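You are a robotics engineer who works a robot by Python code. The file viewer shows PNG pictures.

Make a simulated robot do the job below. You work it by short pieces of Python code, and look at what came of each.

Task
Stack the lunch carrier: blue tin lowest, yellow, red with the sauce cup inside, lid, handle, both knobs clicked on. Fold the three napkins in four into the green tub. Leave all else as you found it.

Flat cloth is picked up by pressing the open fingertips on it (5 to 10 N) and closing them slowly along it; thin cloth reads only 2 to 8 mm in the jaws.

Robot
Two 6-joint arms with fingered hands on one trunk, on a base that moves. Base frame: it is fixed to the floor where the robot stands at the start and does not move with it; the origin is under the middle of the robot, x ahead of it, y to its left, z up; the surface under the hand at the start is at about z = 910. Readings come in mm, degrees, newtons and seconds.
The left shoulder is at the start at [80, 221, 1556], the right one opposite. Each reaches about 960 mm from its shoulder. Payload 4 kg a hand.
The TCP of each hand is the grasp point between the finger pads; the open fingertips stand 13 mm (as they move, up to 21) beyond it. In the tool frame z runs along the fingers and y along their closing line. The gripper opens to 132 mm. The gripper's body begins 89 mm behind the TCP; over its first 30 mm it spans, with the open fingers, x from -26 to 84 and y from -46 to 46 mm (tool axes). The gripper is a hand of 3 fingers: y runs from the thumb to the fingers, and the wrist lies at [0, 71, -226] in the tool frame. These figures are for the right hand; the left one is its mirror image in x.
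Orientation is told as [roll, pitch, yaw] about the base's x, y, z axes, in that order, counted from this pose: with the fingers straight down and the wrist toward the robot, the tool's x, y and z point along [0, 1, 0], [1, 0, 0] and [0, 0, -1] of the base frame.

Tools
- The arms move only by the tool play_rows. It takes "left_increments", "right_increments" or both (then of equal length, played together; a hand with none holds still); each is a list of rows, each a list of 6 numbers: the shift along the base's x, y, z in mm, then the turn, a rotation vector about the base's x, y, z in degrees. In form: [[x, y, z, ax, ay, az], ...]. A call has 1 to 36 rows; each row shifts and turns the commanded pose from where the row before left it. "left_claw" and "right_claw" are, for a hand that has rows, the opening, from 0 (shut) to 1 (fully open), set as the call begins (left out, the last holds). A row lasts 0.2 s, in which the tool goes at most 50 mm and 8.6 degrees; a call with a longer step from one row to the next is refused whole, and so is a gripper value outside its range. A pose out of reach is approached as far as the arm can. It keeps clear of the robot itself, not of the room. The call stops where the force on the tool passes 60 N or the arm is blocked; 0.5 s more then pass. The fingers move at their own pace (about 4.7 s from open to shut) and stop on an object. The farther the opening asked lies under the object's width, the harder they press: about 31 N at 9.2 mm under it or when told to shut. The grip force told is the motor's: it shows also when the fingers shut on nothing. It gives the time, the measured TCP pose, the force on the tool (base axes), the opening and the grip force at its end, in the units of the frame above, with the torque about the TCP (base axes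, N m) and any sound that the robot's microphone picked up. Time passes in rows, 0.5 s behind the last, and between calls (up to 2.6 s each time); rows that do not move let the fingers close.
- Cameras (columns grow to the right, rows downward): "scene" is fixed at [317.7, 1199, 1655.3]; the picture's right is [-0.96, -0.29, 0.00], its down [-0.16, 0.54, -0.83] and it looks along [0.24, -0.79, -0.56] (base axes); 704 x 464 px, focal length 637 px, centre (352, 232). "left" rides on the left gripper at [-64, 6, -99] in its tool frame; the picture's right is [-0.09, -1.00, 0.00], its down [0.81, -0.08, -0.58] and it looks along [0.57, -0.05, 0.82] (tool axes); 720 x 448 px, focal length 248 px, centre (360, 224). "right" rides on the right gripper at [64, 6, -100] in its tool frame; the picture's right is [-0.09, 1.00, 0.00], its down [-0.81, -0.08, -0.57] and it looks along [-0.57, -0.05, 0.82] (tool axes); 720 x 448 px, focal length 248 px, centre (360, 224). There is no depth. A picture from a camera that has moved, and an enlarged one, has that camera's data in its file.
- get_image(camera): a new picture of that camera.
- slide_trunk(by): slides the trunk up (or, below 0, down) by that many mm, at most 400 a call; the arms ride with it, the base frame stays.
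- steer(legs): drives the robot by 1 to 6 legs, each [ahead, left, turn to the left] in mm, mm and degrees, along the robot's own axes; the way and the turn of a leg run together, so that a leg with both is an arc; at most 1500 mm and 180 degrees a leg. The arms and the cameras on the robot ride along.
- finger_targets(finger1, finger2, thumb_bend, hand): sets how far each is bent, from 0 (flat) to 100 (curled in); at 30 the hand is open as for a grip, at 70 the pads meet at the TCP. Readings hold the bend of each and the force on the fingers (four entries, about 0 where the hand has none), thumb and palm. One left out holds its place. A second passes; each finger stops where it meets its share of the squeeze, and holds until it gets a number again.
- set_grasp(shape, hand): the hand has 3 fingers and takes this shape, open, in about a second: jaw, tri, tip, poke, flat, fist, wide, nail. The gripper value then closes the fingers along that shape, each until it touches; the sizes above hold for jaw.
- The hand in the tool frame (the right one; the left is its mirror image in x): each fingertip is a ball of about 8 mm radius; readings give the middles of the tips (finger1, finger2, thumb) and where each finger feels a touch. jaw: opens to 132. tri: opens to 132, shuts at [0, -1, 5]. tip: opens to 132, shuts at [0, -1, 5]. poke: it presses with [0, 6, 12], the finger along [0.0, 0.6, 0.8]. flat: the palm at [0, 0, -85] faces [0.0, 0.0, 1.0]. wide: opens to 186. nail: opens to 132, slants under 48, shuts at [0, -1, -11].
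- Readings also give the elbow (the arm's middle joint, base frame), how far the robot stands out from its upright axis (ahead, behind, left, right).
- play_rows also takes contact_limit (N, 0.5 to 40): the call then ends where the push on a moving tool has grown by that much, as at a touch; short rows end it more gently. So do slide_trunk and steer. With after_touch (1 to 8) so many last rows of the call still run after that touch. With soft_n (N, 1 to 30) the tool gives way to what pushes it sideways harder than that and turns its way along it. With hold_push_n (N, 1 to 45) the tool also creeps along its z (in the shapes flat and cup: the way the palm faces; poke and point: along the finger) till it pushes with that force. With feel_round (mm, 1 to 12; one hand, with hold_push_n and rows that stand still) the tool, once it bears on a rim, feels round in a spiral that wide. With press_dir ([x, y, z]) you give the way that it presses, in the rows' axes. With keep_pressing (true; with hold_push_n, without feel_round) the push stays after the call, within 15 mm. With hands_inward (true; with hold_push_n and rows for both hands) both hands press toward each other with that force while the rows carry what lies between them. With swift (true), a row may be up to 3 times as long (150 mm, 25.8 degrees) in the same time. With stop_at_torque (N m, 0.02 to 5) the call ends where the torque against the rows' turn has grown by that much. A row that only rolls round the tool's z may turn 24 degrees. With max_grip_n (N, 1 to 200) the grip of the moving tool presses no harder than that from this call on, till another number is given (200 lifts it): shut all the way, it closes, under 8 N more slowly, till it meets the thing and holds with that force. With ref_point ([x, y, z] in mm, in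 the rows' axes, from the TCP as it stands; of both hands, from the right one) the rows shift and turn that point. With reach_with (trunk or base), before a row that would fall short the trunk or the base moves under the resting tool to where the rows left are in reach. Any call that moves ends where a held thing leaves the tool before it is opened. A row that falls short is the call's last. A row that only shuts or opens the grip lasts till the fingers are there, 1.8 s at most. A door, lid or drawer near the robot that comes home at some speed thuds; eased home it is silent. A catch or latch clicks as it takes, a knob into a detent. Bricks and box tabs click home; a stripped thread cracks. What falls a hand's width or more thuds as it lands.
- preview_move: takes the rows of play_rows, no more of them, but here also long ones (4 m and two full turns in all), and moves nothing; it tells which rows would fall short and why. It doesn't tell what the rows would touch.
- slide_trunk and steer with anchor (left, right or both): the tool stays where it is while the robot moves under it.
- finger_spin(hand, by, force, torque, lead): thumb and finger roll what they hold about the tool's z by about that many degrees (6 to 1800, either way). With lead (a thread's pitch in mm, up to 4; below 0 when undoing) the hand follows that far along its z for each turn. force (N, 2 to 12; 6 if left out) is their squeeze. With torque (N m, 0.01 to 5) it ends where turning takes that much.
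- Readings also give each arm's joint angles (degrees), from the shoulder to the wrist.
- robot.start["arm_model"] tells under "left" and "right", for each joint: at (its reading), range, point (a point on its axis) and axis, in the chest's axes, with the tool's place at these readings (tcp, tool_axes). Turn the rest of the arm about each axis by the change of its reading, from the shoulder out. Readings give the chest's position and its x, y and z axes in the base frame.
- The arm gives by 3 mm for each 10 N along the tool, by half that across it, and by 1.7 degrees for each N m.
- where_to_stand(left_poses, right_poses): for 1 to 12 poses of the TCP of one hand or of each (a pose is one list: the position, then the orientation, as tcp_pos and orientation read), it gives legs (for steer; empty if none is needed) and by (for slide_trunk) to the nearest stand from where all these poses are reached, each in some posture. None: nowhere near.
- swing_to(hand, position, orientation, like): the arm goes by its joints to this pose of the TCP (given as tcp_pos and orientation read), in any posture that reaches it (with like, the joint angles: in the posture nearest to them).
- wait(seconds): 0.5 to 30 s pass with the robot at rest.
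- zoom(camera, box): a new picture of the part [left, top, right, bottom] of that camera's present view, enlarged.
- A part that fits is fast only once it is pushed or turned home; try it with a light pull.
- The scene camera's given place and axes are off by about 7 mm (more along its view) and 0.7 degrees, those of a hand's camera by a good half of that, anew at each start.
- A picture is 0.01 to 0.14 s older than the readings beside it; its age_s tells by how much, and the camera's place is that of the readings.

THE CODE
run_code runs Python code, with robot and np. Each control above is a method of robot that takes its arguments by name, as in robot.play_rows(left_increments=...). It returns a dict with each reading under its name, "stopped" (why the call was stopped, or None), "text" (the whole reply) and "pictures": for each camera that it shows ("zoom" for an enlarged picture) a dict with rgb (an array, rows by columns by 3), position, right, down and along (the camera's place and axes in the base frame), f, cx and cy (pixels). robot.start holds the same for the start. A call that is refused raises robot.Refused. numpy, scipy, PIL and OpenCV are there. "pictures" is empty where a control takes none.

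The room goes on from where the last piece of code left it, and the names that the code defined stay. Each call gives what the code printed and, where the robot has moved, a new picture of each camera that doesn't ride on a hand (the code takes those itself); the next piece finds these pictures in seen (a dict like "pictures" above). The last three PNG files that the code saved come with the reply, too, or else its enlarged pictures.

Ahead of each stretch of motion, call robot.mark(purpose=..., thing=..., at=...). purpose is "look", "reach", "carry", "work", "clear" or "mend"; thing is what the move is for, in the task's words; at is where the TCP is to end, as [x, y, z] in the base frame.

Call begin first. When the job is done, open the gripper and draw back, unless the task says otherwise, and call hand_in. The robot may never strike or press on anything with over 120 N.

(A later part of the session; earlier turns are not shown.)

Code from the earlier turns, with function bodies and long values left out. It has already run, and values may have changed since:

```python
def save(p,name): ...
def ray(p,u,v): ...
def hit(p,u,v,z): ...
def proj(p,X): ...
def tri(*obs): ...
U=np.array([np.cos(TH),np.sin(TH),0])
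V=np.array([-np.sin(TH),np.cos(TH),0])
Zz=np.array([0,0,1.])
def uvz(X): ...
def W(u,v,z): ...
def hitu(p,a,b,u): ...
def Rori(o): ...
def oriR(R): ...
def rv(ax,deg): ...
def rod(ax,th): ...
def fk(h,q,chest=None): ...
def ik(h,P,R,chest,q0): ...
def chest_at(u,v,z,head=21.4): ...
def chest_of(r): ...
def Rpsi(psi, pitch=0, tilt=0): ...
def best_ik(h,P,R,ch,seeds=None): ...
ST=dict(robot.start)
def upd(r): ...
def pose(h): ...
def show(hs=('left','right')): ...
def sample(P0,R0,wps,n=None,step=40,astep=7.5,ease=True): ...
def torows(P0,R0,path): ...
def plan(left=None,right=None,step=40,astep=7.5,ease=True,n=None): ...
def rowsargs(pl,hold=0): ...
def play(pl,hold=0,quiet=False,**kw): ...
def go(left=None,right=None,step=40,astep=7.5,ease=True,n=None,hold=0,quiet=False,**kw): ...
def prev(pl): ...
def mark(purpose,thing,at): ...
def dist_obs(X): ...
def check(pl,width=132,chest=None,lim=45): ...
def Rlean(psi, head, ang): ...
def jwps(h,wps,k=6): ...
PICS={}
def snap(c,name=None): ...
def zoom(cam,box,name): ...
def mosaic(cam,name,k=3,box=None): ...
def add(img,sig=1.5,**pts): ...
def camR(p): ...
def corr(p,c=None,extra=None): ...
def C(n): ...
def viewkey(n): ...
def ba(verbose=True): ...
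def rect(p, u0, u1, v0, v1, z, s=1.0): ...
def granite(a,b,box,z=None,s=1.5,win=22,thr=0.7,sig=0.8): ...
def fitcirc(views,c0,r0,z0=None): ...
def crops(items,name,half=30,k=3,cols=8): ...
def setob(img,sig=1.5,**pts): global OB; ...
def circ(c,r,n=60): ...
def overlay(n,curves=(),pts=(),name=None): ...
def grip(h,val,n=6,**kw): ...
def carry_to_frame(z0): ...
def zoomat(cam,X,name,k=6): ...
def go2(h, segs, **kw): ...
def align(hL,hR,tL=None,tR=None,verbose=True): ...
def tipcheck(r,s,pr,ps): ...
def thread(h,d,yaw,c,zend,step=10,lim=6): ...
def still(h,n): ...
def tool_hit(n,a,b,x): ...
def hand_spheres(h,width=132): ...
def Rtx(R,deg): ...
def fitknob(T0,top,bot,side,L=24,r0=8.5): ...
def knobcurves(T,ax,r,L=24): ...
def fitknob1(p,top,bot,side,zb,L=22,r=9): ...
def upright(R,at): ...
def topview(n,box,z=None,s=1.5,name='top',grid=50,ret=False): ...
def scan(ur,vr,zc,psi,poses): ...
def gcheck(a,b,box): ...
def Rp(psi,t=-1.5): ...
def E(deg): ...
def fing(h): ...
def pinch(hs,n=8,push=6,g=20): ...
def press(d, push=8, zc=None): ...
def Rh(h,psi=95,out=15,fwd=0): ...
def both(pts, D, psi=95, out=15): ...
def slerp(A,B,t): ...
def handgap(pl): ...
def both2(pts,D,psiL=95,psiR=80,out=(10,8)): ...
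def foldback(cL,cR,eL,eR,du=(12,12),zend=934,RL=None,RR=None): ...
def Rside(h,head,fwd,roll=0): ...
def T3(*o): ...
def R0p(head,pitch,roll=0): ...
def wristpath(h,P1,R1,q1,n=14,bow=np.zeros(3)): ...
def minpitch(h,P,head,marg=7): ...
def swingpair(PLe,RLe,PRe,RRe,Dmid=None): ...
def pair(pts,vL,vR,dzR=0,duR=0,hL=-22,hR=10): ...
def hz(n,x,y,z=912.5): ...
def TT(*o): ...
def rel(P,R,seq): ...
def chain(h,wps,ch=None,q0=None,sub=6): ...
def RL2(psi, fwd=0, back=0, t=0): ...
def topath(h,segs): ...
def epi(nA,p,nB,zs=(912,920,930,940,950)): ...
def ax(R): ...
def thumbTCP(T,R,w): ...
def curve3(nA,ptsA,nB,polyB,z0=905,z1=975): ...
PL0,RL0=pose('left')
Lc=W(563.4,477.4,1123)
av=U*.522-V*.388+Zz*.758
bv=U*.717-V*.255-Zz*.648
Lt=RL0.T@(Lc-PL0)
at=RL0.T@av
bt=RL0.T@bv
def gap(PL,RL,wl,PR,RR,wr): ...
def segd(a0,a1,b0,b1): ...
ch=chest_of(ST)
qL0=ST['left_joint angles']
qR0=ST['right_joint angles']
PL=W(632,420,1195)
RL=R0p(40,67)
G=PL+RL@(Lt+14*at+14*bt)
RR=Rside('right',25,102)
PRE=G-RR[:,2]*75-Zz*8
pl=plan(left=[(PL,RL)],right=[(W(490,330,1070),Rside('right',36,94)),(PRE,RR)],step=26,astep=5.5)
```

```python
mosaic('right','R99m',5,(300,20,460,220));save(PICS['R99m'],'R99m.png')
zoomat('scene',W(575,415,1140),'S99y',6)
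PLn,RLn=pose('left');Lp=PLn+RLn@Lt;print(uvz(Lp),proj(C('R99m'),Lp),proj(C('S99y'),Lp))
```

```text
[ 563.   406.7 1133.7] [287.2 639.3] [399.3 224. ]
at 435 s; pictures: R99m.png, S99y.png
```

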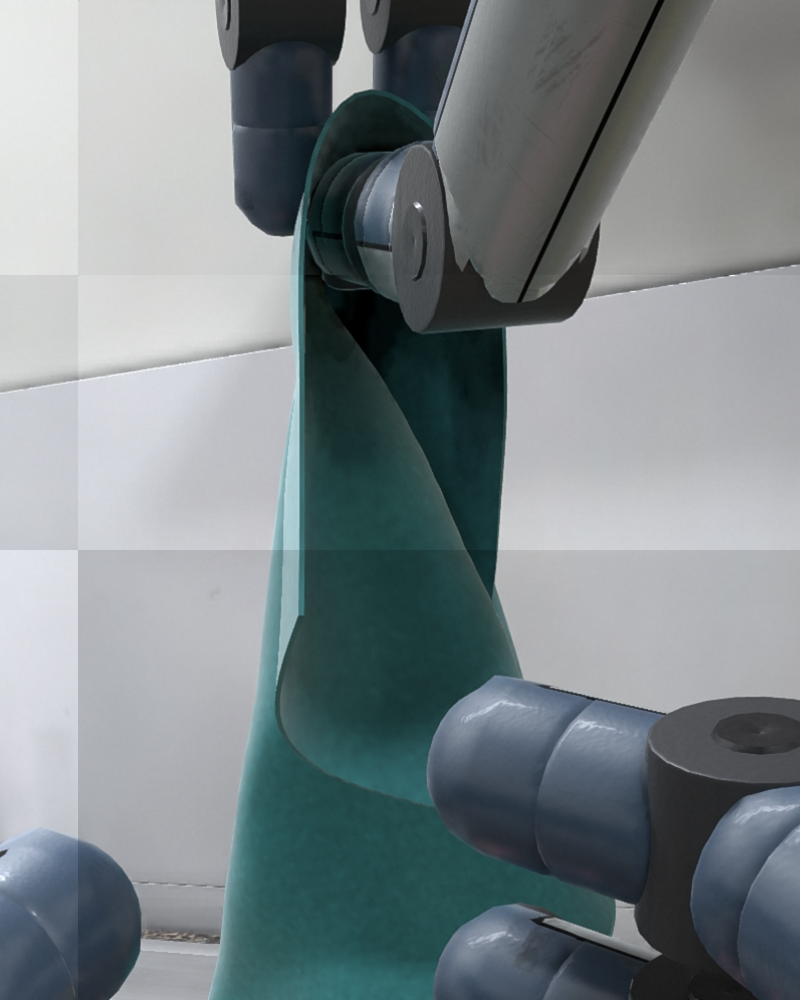

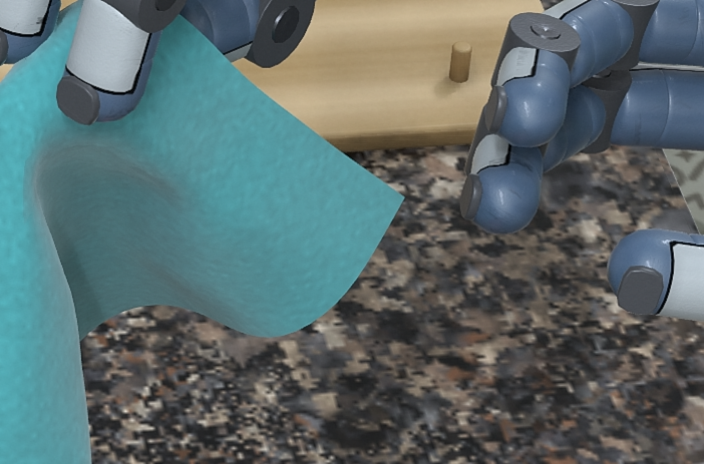

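```python
Lc=TT(('R99m',300,616),('S99y',404,198))
curve3('S99y',[(350,160),(300,125),(240,75)],'R99m',[(300,616),(302,400),(303,200)],1100,1200)
curve3('S99y',[(375,243),(345,295),(315,325),(280,337)],'R99m',[(300,616),(283,665),(278,705),(290,745),(330,775),(420,805)],1080,1160)
```

```text
[ 561.2  403.3 1136.9] [0.6 0.6]
(350, 160) [ 575.   408.5 1153. ] px 1.9
(300, 125) [ 587.   412.9 1166.5] px 0.8
(240, 75) [ 600.8  417.2 1183.5] px 2.7
(375, 243) [ 568.5  409.6 1131.5] px 0.2
(345, 295) [ 575.2  415.3 1123. ] px 0.7
(315, 325) [ 580.9  415.5 1115.5] px 0.6
(280, 337) [ 589.8  422.8 1119.5] px 0.3
at 435 s; pictures: none, as the robot has not moved
```

```python
G=W(579.6,413.6,1136.5);RR=Rside('right',27,102)
mark('reach','teal napkin',G)
pl=plan(right=[(G-RR[:,2]*30-Zz*3,RR),(G,RR)],step=12)
print([gap(PLn,RLn,0,P,R,27)[0] for P,R in pl['right']]);check(pl,27)
r=play(pl,hold=1)
snap('right','R100');zoomat('scene',W(575,415,1140),'S100y',6);snap('left','L100')
```

```text
[50, 40, 30, 22, 14, 9, 7, 7]
right 8 rows; joint margin 43 err 0.0 q [-29, -1, 0, 81, 115, -44, -33] {}
right uvz [ 579.7  413.4 1136.9] tilt,pitch,psi [102.1   0.  -63. ] F [-7.3 -3.4 -5.9] T [ 28. -53. -54.] w 27.0 gf 0.1 q [-29, -2, 0, 82, 115, -44, -33]
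at 437 s; pictures: scene, R100.png, S100y.png, L100.png
```

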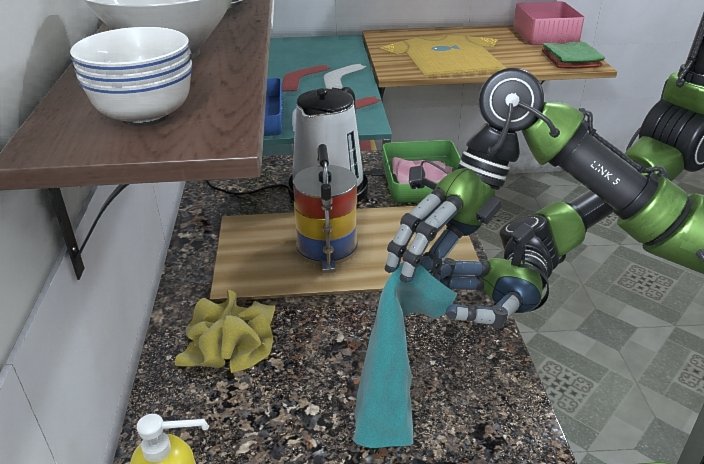

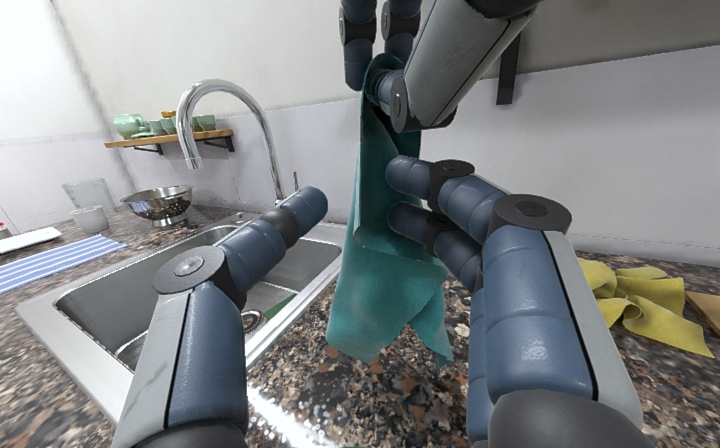

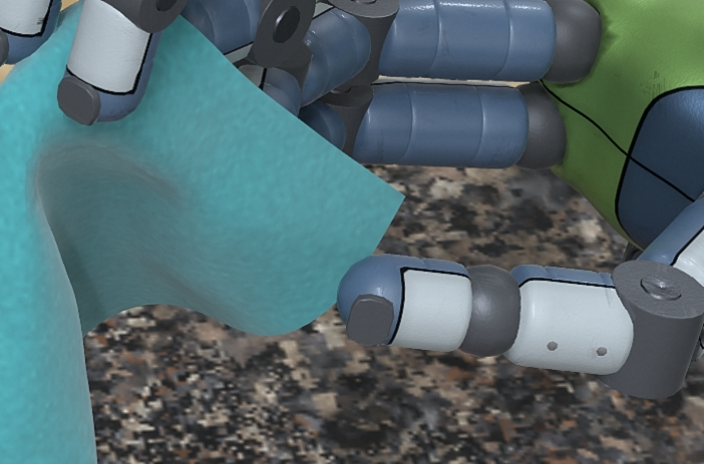

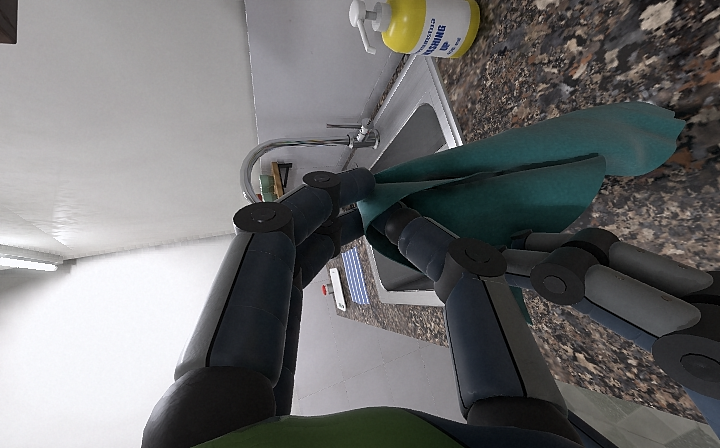

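```python
grip('right',0,n=6,max_grip_n=10);fing('right')
snap('right','R101');zoomat('scene',W(575,415,1140),'S101y',6)
```

```text
right uvz [ 579.1  413.4 1136.4] tilt,pitch,psi [102.1   0.  -63. ] F [-7.3 -3.6 -5. ] T [ 20. -41. -54.] w 0.0 gf 9.7 q [-29, -2, 0, 82, 115, -44, -33]
right ff [0.0, 0.1, 0.0, 0.1, 0.0, 0.1] tips [[12.5, 5.4, 7.9], [-11.4, 5.3, 6.3], [-0.9, -5.9, 4.9]] touch [[15.7, 31.3, 14.5], None, None]
at 441 s; pictures: scene, R101.png, S101y.png
```

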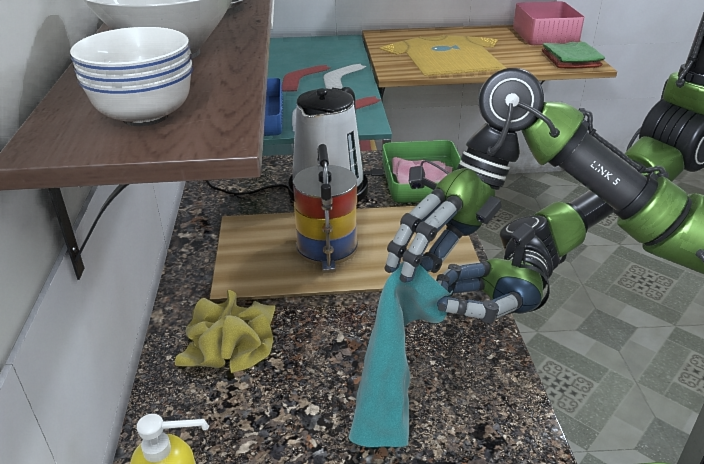

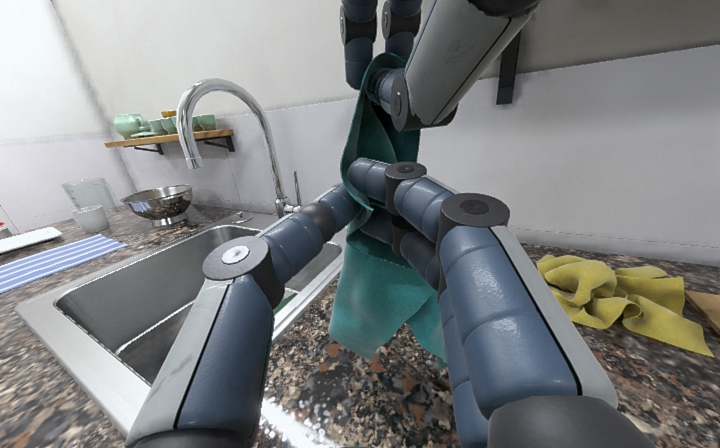

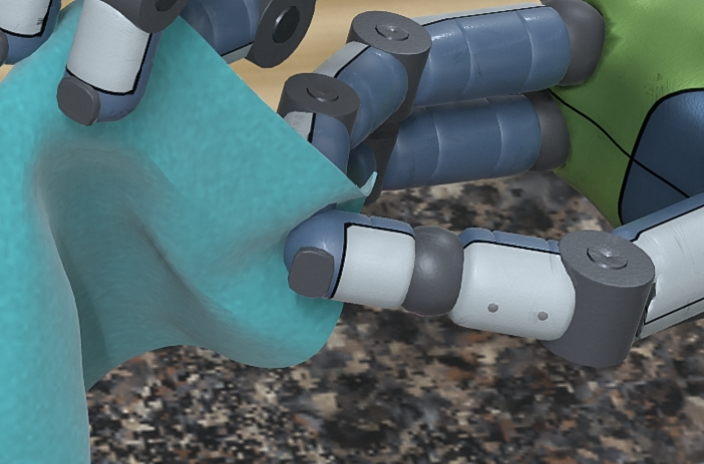

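```python
PLn,RLn=pose('left');PRn,RRn=pose('right');zL=RLn[:,2]
l=[(PLn+Zz*3,RLn),(PLn+Zz*6-zL*2,RLn),(PLn+Zz*9-zL*8,RLn),(PLn+Zz*12-zL*20,RLn),(PLn+Zz*17-zL*34+V*4,RLn)]
r_=[(PRn,RRn)]*5
PH,RH=W(610,335,1252),R0p(10,78)
PWl,RWl=W(505,465,1035),Rside('left',-28,84)
l2=sample(*l[-1],[(W(590,450,1240),R0p(24,74)),(W(570,520,1210),R0p(0,78,-20)),(W(535,520,1120),R0p(-18,82,-60)),(PWl,RWl)],None,40,8.0,True)
print(ax(R0p(-28,84,-90)),ax(RWl),len(l2))
n=len(l2)
r2=sample(PRn,RRn,[(W(585,395,1138),Rside('right',25,98))],5,ease=True);r2+=sample(*r2[-1],[(W(600,355,1185),R0p(18,88,50)),(PH,RH)],n-5,ease=True)
print(ax(R0p(25,98,90)),ax(Rside('right',25,98)))
pl={'left':l+l2,'right':r_+r2}
print([gap(P,R,24,P2,R2,0)[0] for (P,R),(P2,R2) in zip(pl['left'],pl['right'])]);check(pl,24);prev(pl)
```

```text
[[-0.09, 0.05, -0.99], [0.47, 0.88, 0.0], [0.88, -0.47, -0.1]] [[-0.09, 0.05, -0.99], [0.47, 0.88, -0.0], [0.88, -0.47, -0.1]] 16
[[-0.13, -0.06, 0.99], [0.42, -0.91, 0.0], [0.9, 0.42, 0.14]] [[-0.13, -0.06, 0.99], [0.42, -0.91, 0.0], [0.9, 0.42, 0.14]]
[7, 10, 14, 23, 35, 35, 32, 43, 55, 65, 76, 86, 96, 104, 113, 123, 137, 149, 161, 175, 183]
left 21 rows; joint margin 1 err 0.0 q [26, -14, 0, 88, 85, -92, -12] {}
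right 21 rows; joint margin 24 err 0.0 q [-36, 7, 0, 120, -15, -91, 20] {}
every row is in reach
left fingertips at the last pose, as now bent (base frame): [[308.0, 622.0, 1047.0], [305.0, 620.0, 1023.0], [305.0, 612.0, 1035.0]]
right fingertips at the last pose, as now bent (base frame): [[446.0, 549.0, 1255.0], [458.0, 528.0, 1256.0], [449.0, 537.0, 1245.0]]
at 441 s; pictures: scene
```

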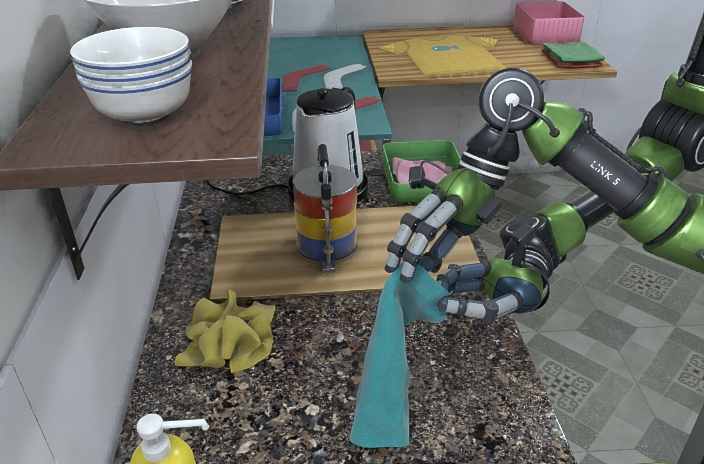

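```python
l=[(PLn+Zz*3,RLn),(PLn+Zz*6-zL*2,R0p(39.5,67.5)),(PLn+Zz*9-zL*8,R0p(38.5,68.5)),(PLn+Zz*12-zL*20,R0p(37,70.5)),(PLn+Zz*18-zL*34+V*6,R0p(34,73))]
l2=sample(*l[-1],[(W(592,452,1238),R0p(20,78)),(W(572,520,1208),R0p(0,80,-20)),(W(535,520,1120),R0p(-18,82,-60)),(PWl,RWl)],16,40,8.0,True)
pl={'left':l+l2,'right':r_+r2}
print([gap(P,R,24,P2,R2,0)[0] for (P,R),(P2,R2) in zip(pl['left'],pl['right'])]);check(pl,24)
mark('carry','teal napkin',PH)
r=play(pl,left_claw=0.21,hold=4)
snap('left','L102');snap('right','R102');zoomat('scene',W(610,350,1090),'S102z',2)
```

```text
[7, 9, 12, 18, 25, 21, 26, 44, 56, 67, 76, 84, 95, 104, 114, 126, 138, 150, 162, 175, 183]
left 21 rows; joint margin 7 err 0.0 q [26, -14, 0, 88, 85, -92, -12] {}
right 21 rows; joint margin 24 err 0.0 q [-36, 7, 0, 120, -15, -91, 20] {}
Traceback (most recent call last):
  File "code171", line 7, in <module>
    r=play(pl,left_claw=0.21,hold=4)
  File "code8", line 46, in play
    r=upd(robot.play_rows(**rowsargs(pl,hold),**kw))
          ~~~~~~~~~~~~~~~^^^^^^^^^^^^^^^^^^^^^^^^^^
Refused: row 12 steps farther than a row can; nothing moved
at 441 s; pictures: scene
```

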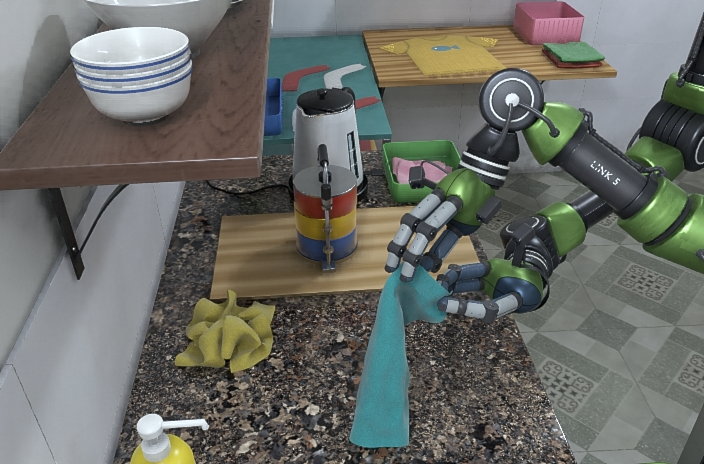

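```python
n=19
l2=sample(*l[-1],[(W(592,452,1238),R0p(20,78)),(W(572,520,1208),R0p(0,80,-20)),(W(535,520,1120),R0p(-18,82,-60)),(PWl,RWl)],n,40,8.0,True)
r2=sample(PRn,RRn,[(W(585,395,1138),Rside('right',25,98))],4,ease=True);r2+=sample(*r2[-1],[(W(600,355,1185),R0p(18,88,50)),(PH,RH)],n-4,ease=True)
pl={'left':l+l2,'right':r_+r2}
print([gap(P,R,24,P2,R2,0)[0] for (P,R),(P2,R2) in zip(pl['left'],pl['right'])]);check(pl,24)
ra=rowsargs(pl,0);print({k:np.round(np.linalg.norm(np.array(v)[:,3:],axis=1).max(),1) for k,v in ra.items()})
r=play(pl,left_claw=0.21,hold=4)
snap('left','L102');snap('right','R102');zoomat('scene',W(610,350,1090),'S102z',2)
```

```text
[7, 9, 12, 18, 25, 21, 22, 37, 46, 55, 66, 76, 83, 91, 98, 106, 114, 124, 135, 145, 155, 165, 177, 183]
left 24 rows; joint margin 7 err 0.0 q [26, -14, 0, 88, 85, -92, -12] {}
right 24 rows; joint margin 24 err 0.0 q [-36, 7, 0, 120, -15, -91, 20] {}
{'left_increments': np.float64(6.3), 'right_increments': np.float64(6.6)}
left uvz [ 504.8  464.4 1034.9] tilt,pitch,psi [-84.1   0.   62.1] F [-7.8  1.1 -1.6] T [-20. -27.  60.] w 29.0 gf 0.0 q [26, -15, 0, 89, 85, -92, -12]
right uvz [ 610.1  336.2 1251.7] tilt,pitch,psi [  0.  -78.1   9.9] F [-2.2 -4.7 -3. ] T [ 32. -55.  52.] w 0.0 gf 10.5 q [-36, 6, 0, 120, -16, -91, 20]
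at 448 s; pictures: scene, L102.png, R102.png, S102z.png
```

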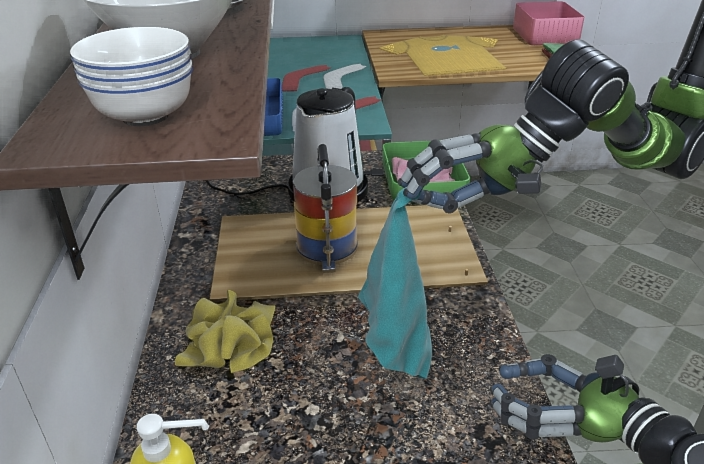

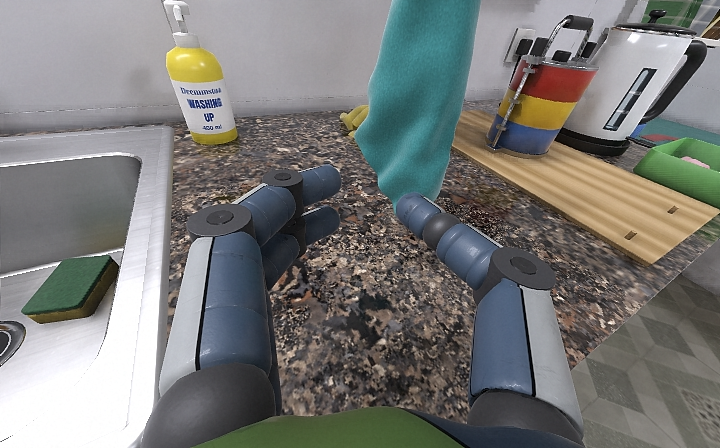

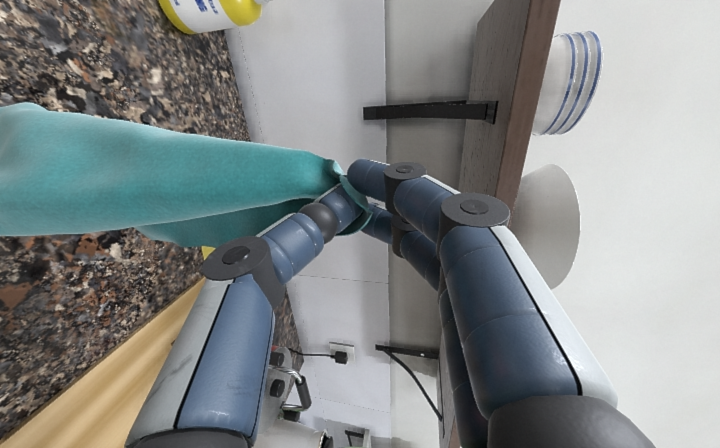

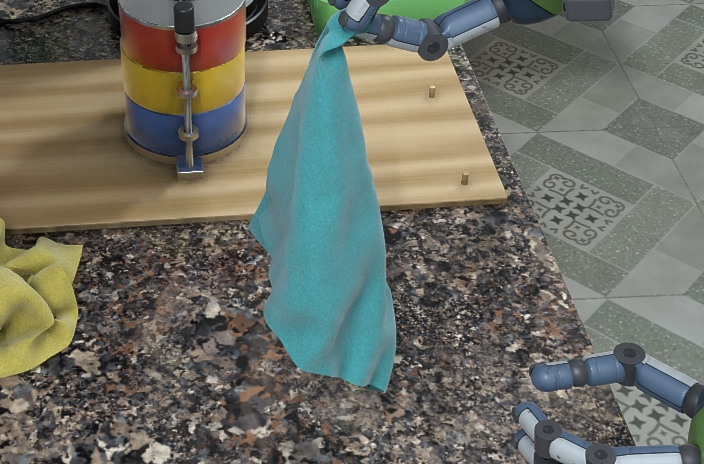

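```python
mosaic('scene','S102m',5,(345,175,445,385));save(PICS['S102m'],'S102m.png')
mosaic('left','L102m',4,(320,0,500,220));save(PICS['L102m'],'L102m.png')
mosaic('right','R102m',3,(0,80,400,280));save(PICS['R102m'],'R102m.png')
```

```text
at 450 s; pictures: S102m.png, L102m.png, R102m.png
```

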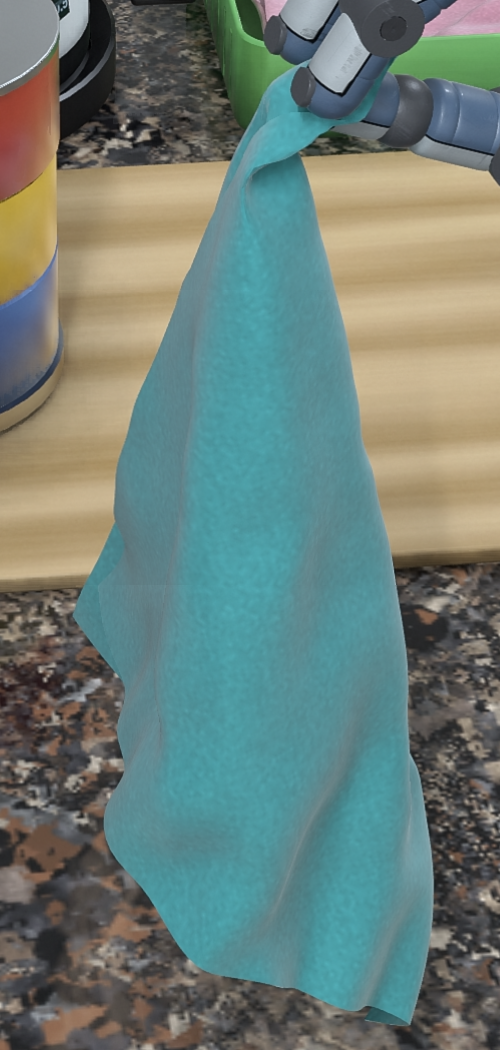

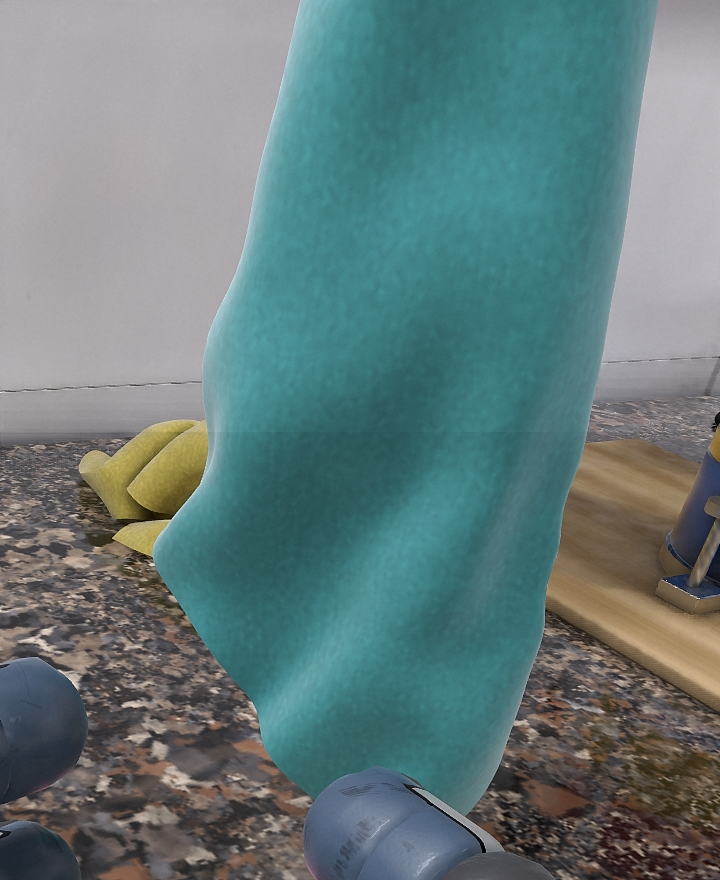

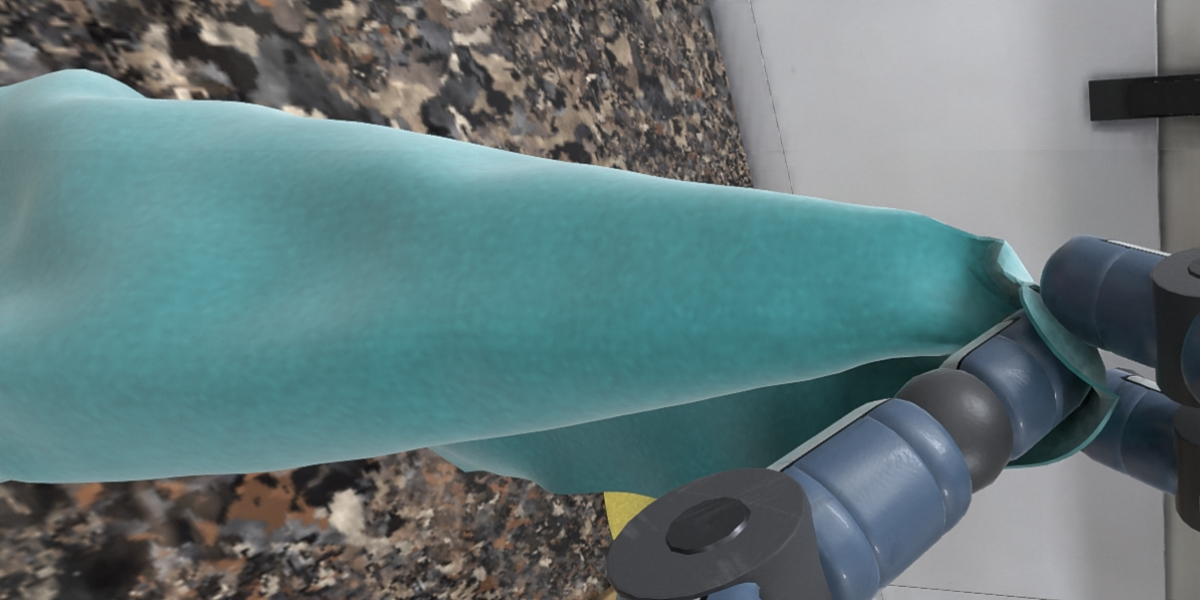

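```python
PRn,RRn=pose('right')
for z in (980,1000,1020,1040,1060):
    X=hit(C('S102m'),75,612,z);print(np.round(uvz(X)),round(np.linalg.norm(X-PRn)),np.round(proj(C('R102m'),X)),np.round(proj(C('L102m'),X)))
print('bottom');TT(('S102m',410,1024),('L102m',440,850))
curve3('R102m',[(1010,465),(650,497),(560,492),(530,480),(465,470),(430,450)],'S102m',[(290,70),(235,160),(185,280),(135,400),(115,480),(115,525),(75,612)],980,1260)
print('bulge');TT(('S102m',107,830),('L102m',155,555))
```

```text
[665. 212. 980.] 304 [410. 621.] [569. 546.]
[ 667.  236. 1000.] 277 [430. 570.] [537. 494.]
[ 669.  259. 1020.] 251 [452. 514.] [500. 434.]
[ 671.  283. 1040.] 227 [476. 451.] [457. 367.]
[ 673.  306. 1060.] 204 [504. 382.] [409. 289.]
bottom
[576.  341.  934.2] [9.6 9.6]
(1010, 465) [ 621.3  315.3 1236.5] px 1.3
(650, 497) [ 651.7  282.7 1121.5] px 1.3
(560, 492) [ 658.7  277.6 1082.5] px 0.5
(530, 480) [ 659.3  280.7 1072.5] px 0.5
(465, 470) [ 669.8  276.1 1033.5] px 3.3
(430, 450) [ 664.3  286.  1031.5] px 37.2
bulge
[ 669.7  367.2 1006.9] [19.5 19.5]
at 450 s; pictures: none, as the robot has not moved
```

```python
for sg in (1,-1):
    print('roll',sg)
    wp=[(W(610,335,1252),R0p(10,78,sg*a)) for a in (60,120,170)]
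    wp+=[(W(560,260,1230),R0p(30,72,sg*180)),(W(490,205,1182),R0p(35,64,sg*180)),(W(465,205,1170),R0p(35,62,sg*180)),(W(595,205,1095),R0p(35,55,sg*180)),(W(705,205,1012),R0p(35,45,sg*180)),(W(560,205,935),R0p(35,40,sg*180)),(W(500,190,980),R0p(35,40,sg*180))]
    chain('right',wp,sub=10)
```

```text
roll 1
[ 610.  335. 1252.] marg 25 err 0.0 [-27, 0, 0, 121, 22, -64, 53]
[ 610.  335. 1252.] marg 26 err 0.0 [-28, -6, 0, 115, 59, -20, 66]
[ 610.  335. 1252.] marg 0 err 253.6 [-44, -5, 0, 102, 164, -32, -65]
[ 560.  260. 1230.] marg 0 err 246.7 [-14, -18, 0, 120, 122, -18, 63]
[ 490.  205. 1182.] marg 22 err 0.0 [2, -28, 0, 125, 104, -38, 84]
[ 465.  205. 1170.] marg 20 err 0.0 [3, -32, 0, 127, 103, -38, 82]
[ 595.  205. 1095.] marg 22 err 0.0 [0, -10, 0, 103, 94, -36, 88]
[ 705.  205. 1012.] marg 46 err 0.0 [-1, 10, 0, 74, 91, -34, 86]
[560. 205. 935.] marg 57 err 0.0 [-2, -9, 0, 84, 94, -33, 78]
[500. 190. 980.] marg 46 err 0.0 [1, -20, 0, 101, 85, -36, 89]
roll -1
[ 610.  335. 1252.] marg 21 err 0.0 [-44, 8, 0, 112, -57, -91, -18]
[ 610.  335. 1252.] marg 26 err 0.0 [-45, 3, 0, 106, -92, -67, -48]
[ 610.  335. 1252.] marg 40 err 0.0 [-40, -3, 0, 107, -118, -36, -65]
[ 560.  260. 1230.] marg 0 err 281.5 [0, -19, 0, 112, -164, -35, 60]
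[ 490.  205. 1182.] marg 0 err 508.3 [56, -43, 0, 93, -164, -107, 56]
[ 465.  205. 1170.] marg 0 err 529.4 [5, -49, 0, 104, -164, -78, 8]
[ 595.  205. 1095.] marg 0 err 484.1 [23, -18, 0, 83, -164, -64, 59]
[ 705.  205. 1012.] marg 0 err 420.0 [16, 4, 0, 57, -164, -54, 58]
[560. 205. 935.] marg 0 err 415.7 [21, -15, 0, 66, -164, -57, 51]
[500. 190. 980.] marg 0 err 705.6 [77, -66, 0, 75, -164, -85, 6]
at 450 s; pictures: none, as the robot has not moved
```

```python
wp=[(W(615,335,1253),R0p(22,78,40)),(W(620,335,1254),R0p(34,78,85)),(W(625,335,1255),R0p(42,78,130)),(W(628,335,1255),R0p(45,78,180))]
chain('right',wp+[(W(560,260,1230),R0p(42,72,180)),(W(490,205,1182),R0p(38,64,180))],sub=10)
pl=plan(right=wp,step=30,astep=8.0);check(pl,0);prev(pl)
```

```text
[ 615.  335. 1253.] marg 24 err 0.0 [-22, 4, 0, 121, 25, -80, 28]
[ 620.  335. 1254.] marg 27 err 0.0 [-11, 4, 0, 112, 67, -73, 36]
[ 625.  335. 1255.] marg 36 err 0.0 [-9, 3, 0, 104, 97, -61, 52]
[ 628.  335. 1255.] marg 42 err 0.0 [-14, -1, 0, 105, 121, -32, 71]
[ 560.  260. 1230.] marg 29 err 0.0 [-5, -14, 0, 118, 109, -37, 83]
[ 490.  205. 1182.] marg 23 err 0.0 [5, -27, 0, 124, 102, -43, 86]
right 24 rows; joint margin 25 err 0.0 q [-14, -1, 0, 105, 121, -32, 71] {}
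every row is in reach
right fingertips at the last pose, as now bent (base frame): [[476.0, 540.0, 1250.0], [454.0, 549.0, 1248.0], [465.0, 546.0, 1259.0]]
at 450 s; pictures: scene
```

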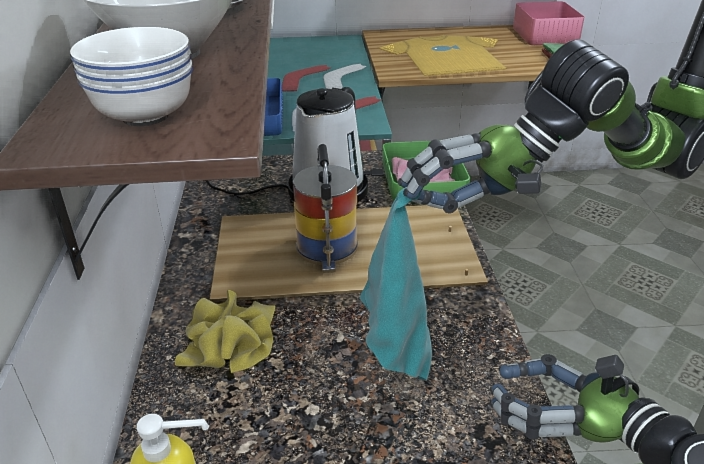

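```python
mark('carry','teal napkin',W(628,335,1255))
r=play(pl,hold=5)
snap('left','L103');snap('right','R103');mosaic('scene','S103m',5,(335,175,465,395));save(PICS['S103m'],'S103m.png')
```

```text
right uvz [ 627.9  334.8 1254.8] tilt,pitch,psi [   2.4   77.9 -132.7] F [-5.7 -5.5 -6.4] T [ 51. -90. -43.] w 0.0 gf 10.1 q [-14, -1, 0, 106, 120, -32, 71]
at 456 s; pictures: scene, L103.png, R103.png, S103m.png
```

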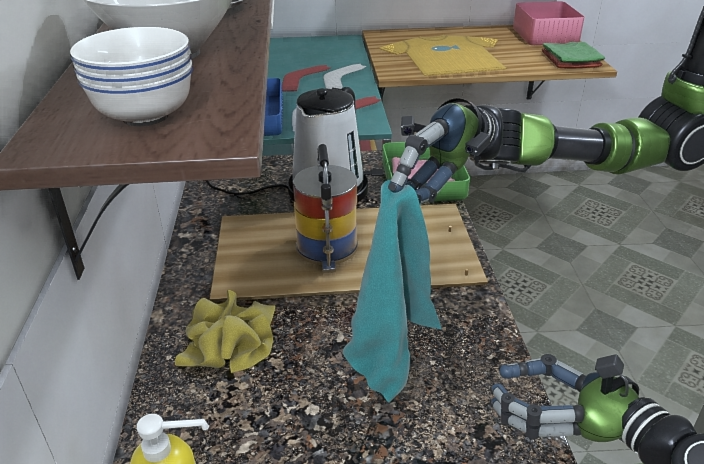

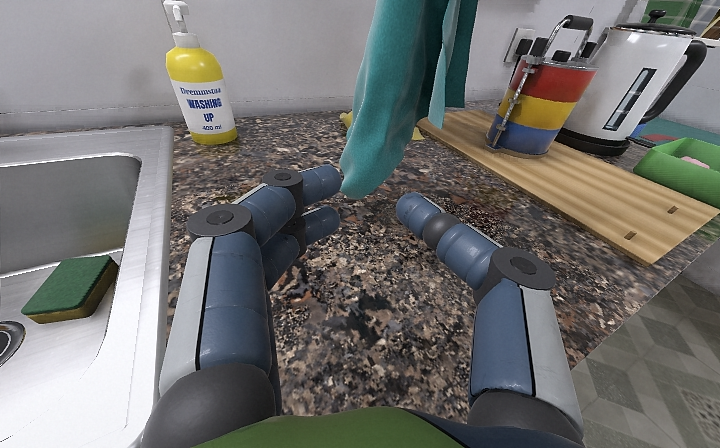

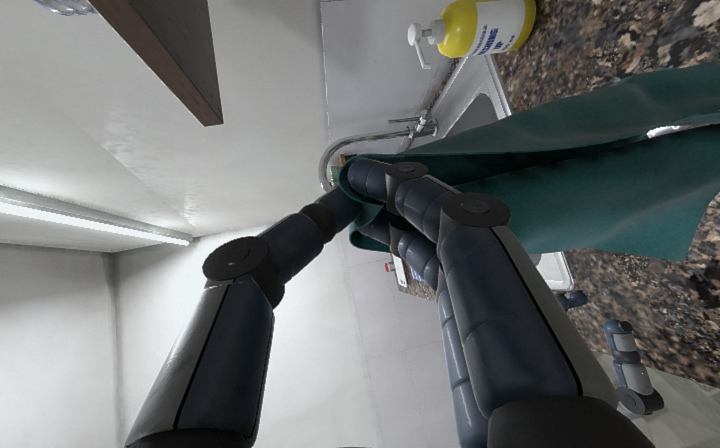

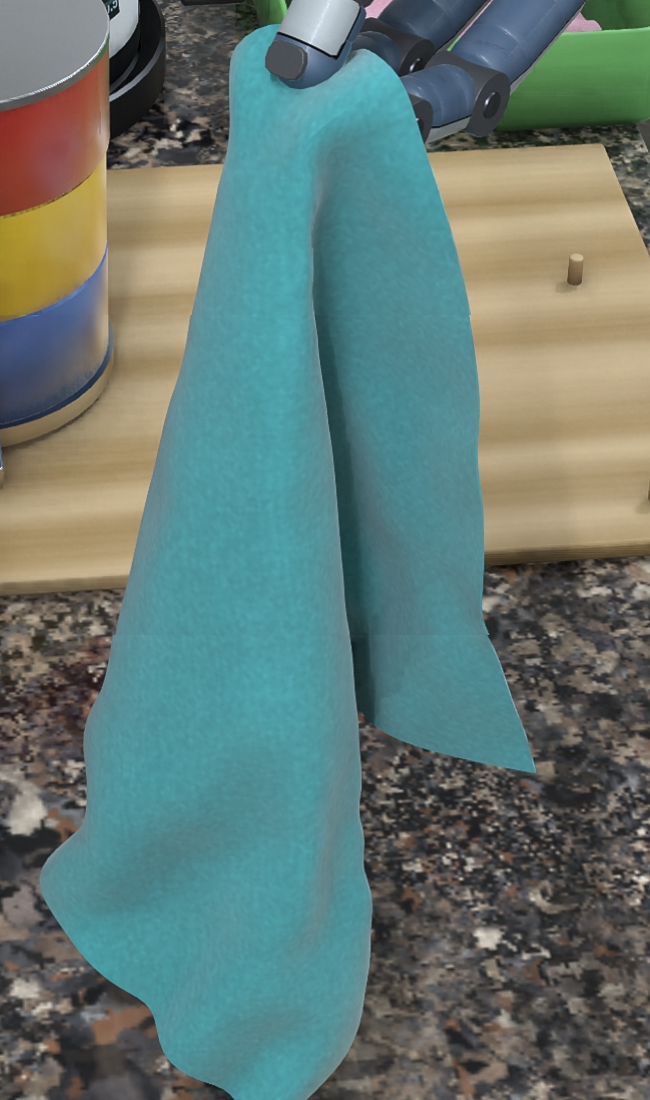

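```python
mosaic('left','L103m',6,(385,0,505,150));save(PICS['L103m'],'L103m.png')
mosaic('right','R103m',3,(330,40,720,280));save(PICS['R103m'],'R103m.png')
PRn,RRn=pose('right')
for z in (980,1000,1020,1040,1060):
    X=hit(C('S103m'),535,772,z);print(np.round(uvz(X)),round(np.linalg.norm(X-PRn)),np.round(proj(C('R103m'),X)),np.round(proj(C('L103m'),X)))
```

```text
[548. 298. 980.] 288 [2289.  616.] [ 596. 1138.]
[ 554.  319. 1000.] 266 [1788.  621.] [ 530. 1038.]
[ 559.  339. 1020.] 245 [1426.  625.] [454. 922.]
[ 565.  360. 1040.] 225 [1154.  627.] [364. 785.]
[ 571.  381. 1060.] 208 [941. 630.] [257. 621.]
at 459 s; pictures: L103m.png, R103m.png
```

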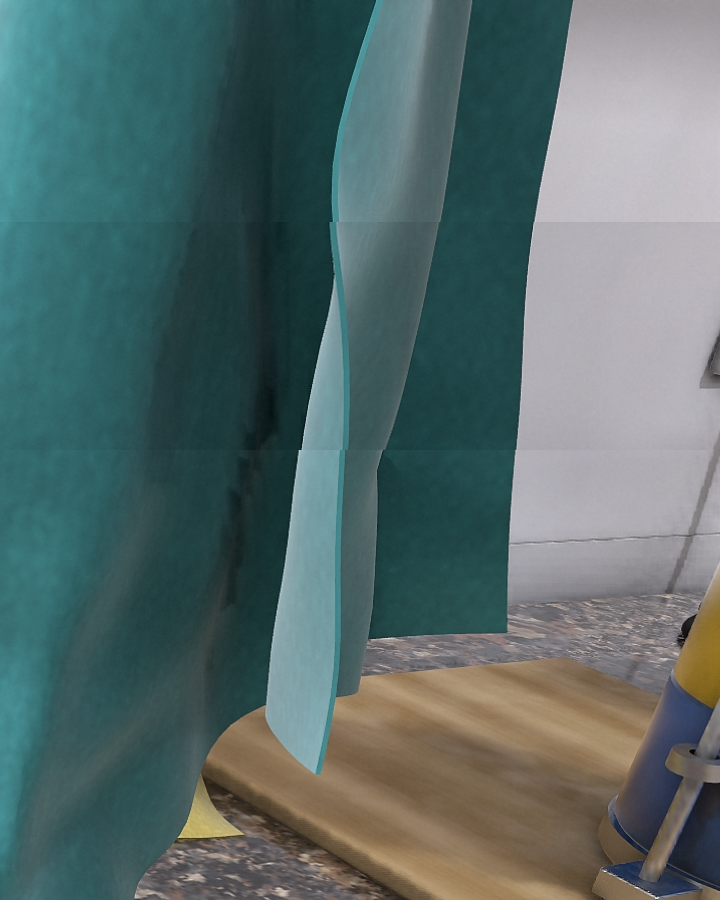

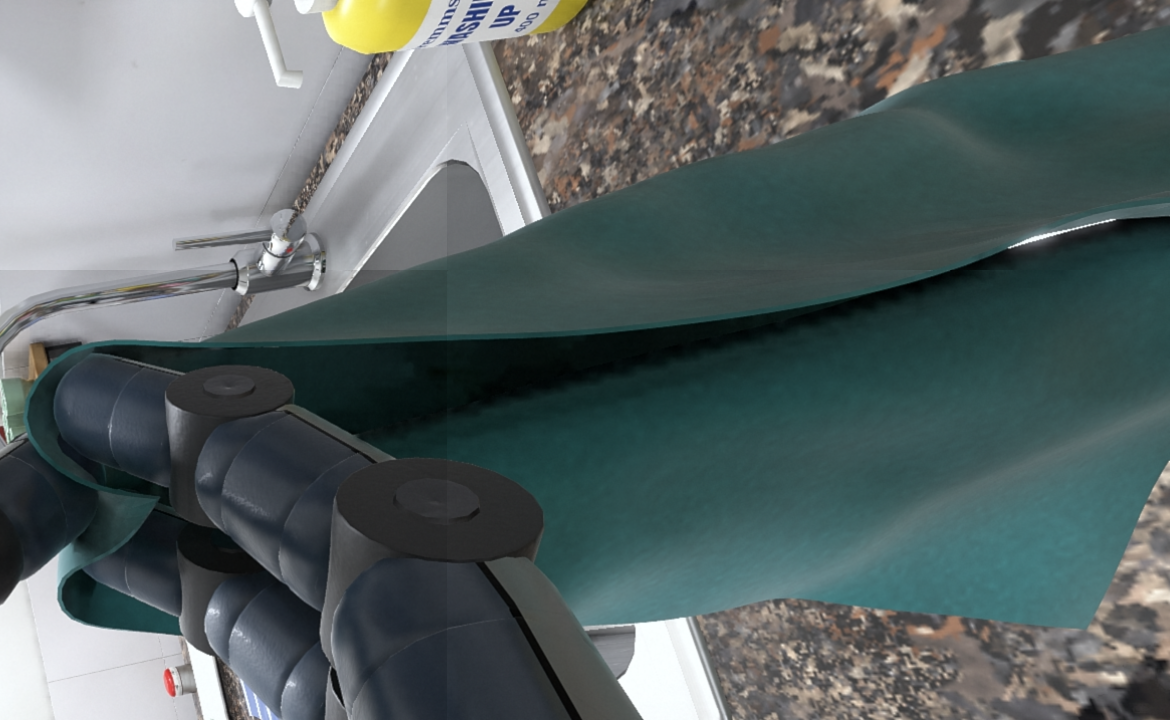

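```python
Fc=TT(('S103m',535,772),('L103m',319,773),('R103m',1090,628))
print('up');curve3('S103m',[(520,725),(503,675),(487,630),(483,520)],'R103m',[(1090,628),(940,612),(790,598),(700,615),(590,626)],1000,1200)
print('side');curve3('S103m',[(490,763),(440,750),(400,737),(372,722)],'L103m',[(319,773),(290,755),(268,730),(270,700)],1000,1100)
```

```text
[ 566.4  366.7 1043.4] [2.  1.9 0.6]
up
(520, 725) [ 571.9  365.9 1063. ] px 1.4
(503, 675) [ 585.4  397.2 1109.5] px 0.6
(487, 630) [ 586.   378.6 1108.5] px 0.3
(483, 520) [ 589.1  378.  1144.5] px 0.6
side
(490, 763) [ 576.3  354.1 1038.5] px 23.8
(440, 750) [ 587.9  342.3 1033.5] px 22.3
(400, 737) [ 597.3  331.7 1029.5] px 26.0
(372, 722) [ 603.8  322.6 1027.5] px 39.3
at 459 s; pictures: none, as the robot has not moved
```

```python
curve3('R103m',[(1110,575),(1135,515),(1168,462)],'S103m',[(535,772),(490,763),(440,750),(400,737),(372,722)],1000,1100)
curve3('R103m',[(1110,575),(1135,515),(1168,462)],'L103m',[(319,773),(290,755),(268,730),(300,705),(340,697),(358,692)],1000,1100)
curve3('R103m',[(1000,618),(900,608),(790,598)],'L103m',[(319,773),(335,680),(343,500),(347,400),(343,300),(332,225),(337,140),(378,0)],1000,1200)
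zoomat('left',Fc,'L103y',4);zoomat('scene',Fc,'S103y',6)
```

```text
(1110, 575) [ 577.2  360.4 1044.5] px 0.9
(1135, 515) [ 588.5  353.9 1043.5] px 0.4
(1168, 462) [ 597.5  347.3 1042.5] px 0.6
(1110, 575) [ 577.4  358.9 1047. ] px 0.9
(1135, 515) [ 588.3  355.9 1040. ] px 0.1
(1168, 462) [ 597.4  350.8 1036. ] px 10.7
(1000, 618) [ 572.7  367.6 1063.5] px 1.6
(900, 608) [ 579.4  368.6 1084.5] px 1.2
(790, 598) [ 586.2  372.3 1104.5] px 1.2
at 459 s; pictures: L103y.png, S103y.png
```

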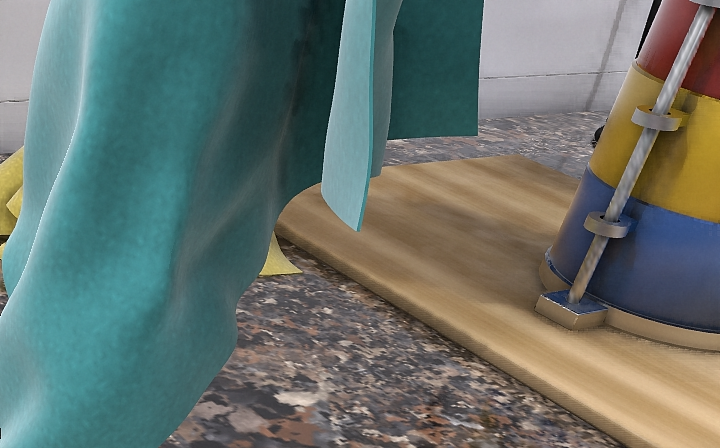

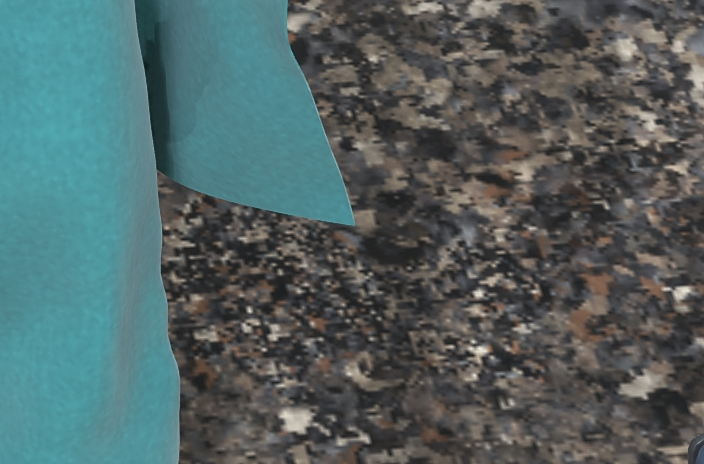

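```python
RLg=Rside('left',-28,97);G=W(586.4,359.6,1058.2)-RLg[:,2]*3
mark('reach','teal napkin',G)
P0,R0_=pose('left')
path=sample(P0,R0_,[(G-RLg[:,2]*55+RLg[:,1]*4,RLg),(G-RLg[:,2]*25,RLg),(G,RLg)],None,15,7.5,True)
pl={'left':path};check(pl,29);print([gap(P,R,29,PRn,RRn,0)[0] for P,R in path])
r=play(pl,hold=1)
snap('left','L104');zoomat('scene',Fc,'S104y',6);snap('right','R104')
```

```text
left 11 rows; joint margin 25 err 0.0 q [2, -4, 0, 74, 103, -73, -28] {}
[221, 211, 201, 191, 182, 173, 165, 159, 154, 150, 148]
left uvz [ 583.5  361.2 1058. ] tilt,pitch,psi [-96.7  -0.   62.2] F [-8.5  1.1 -1.7] T [-19.   3.  65.] w 29.0 gf 0.0 q [2, -5, 0, 75, 102, -72, -27]
at 462 s; pictures: scene, L104.png, S104y.png, R104.png
```

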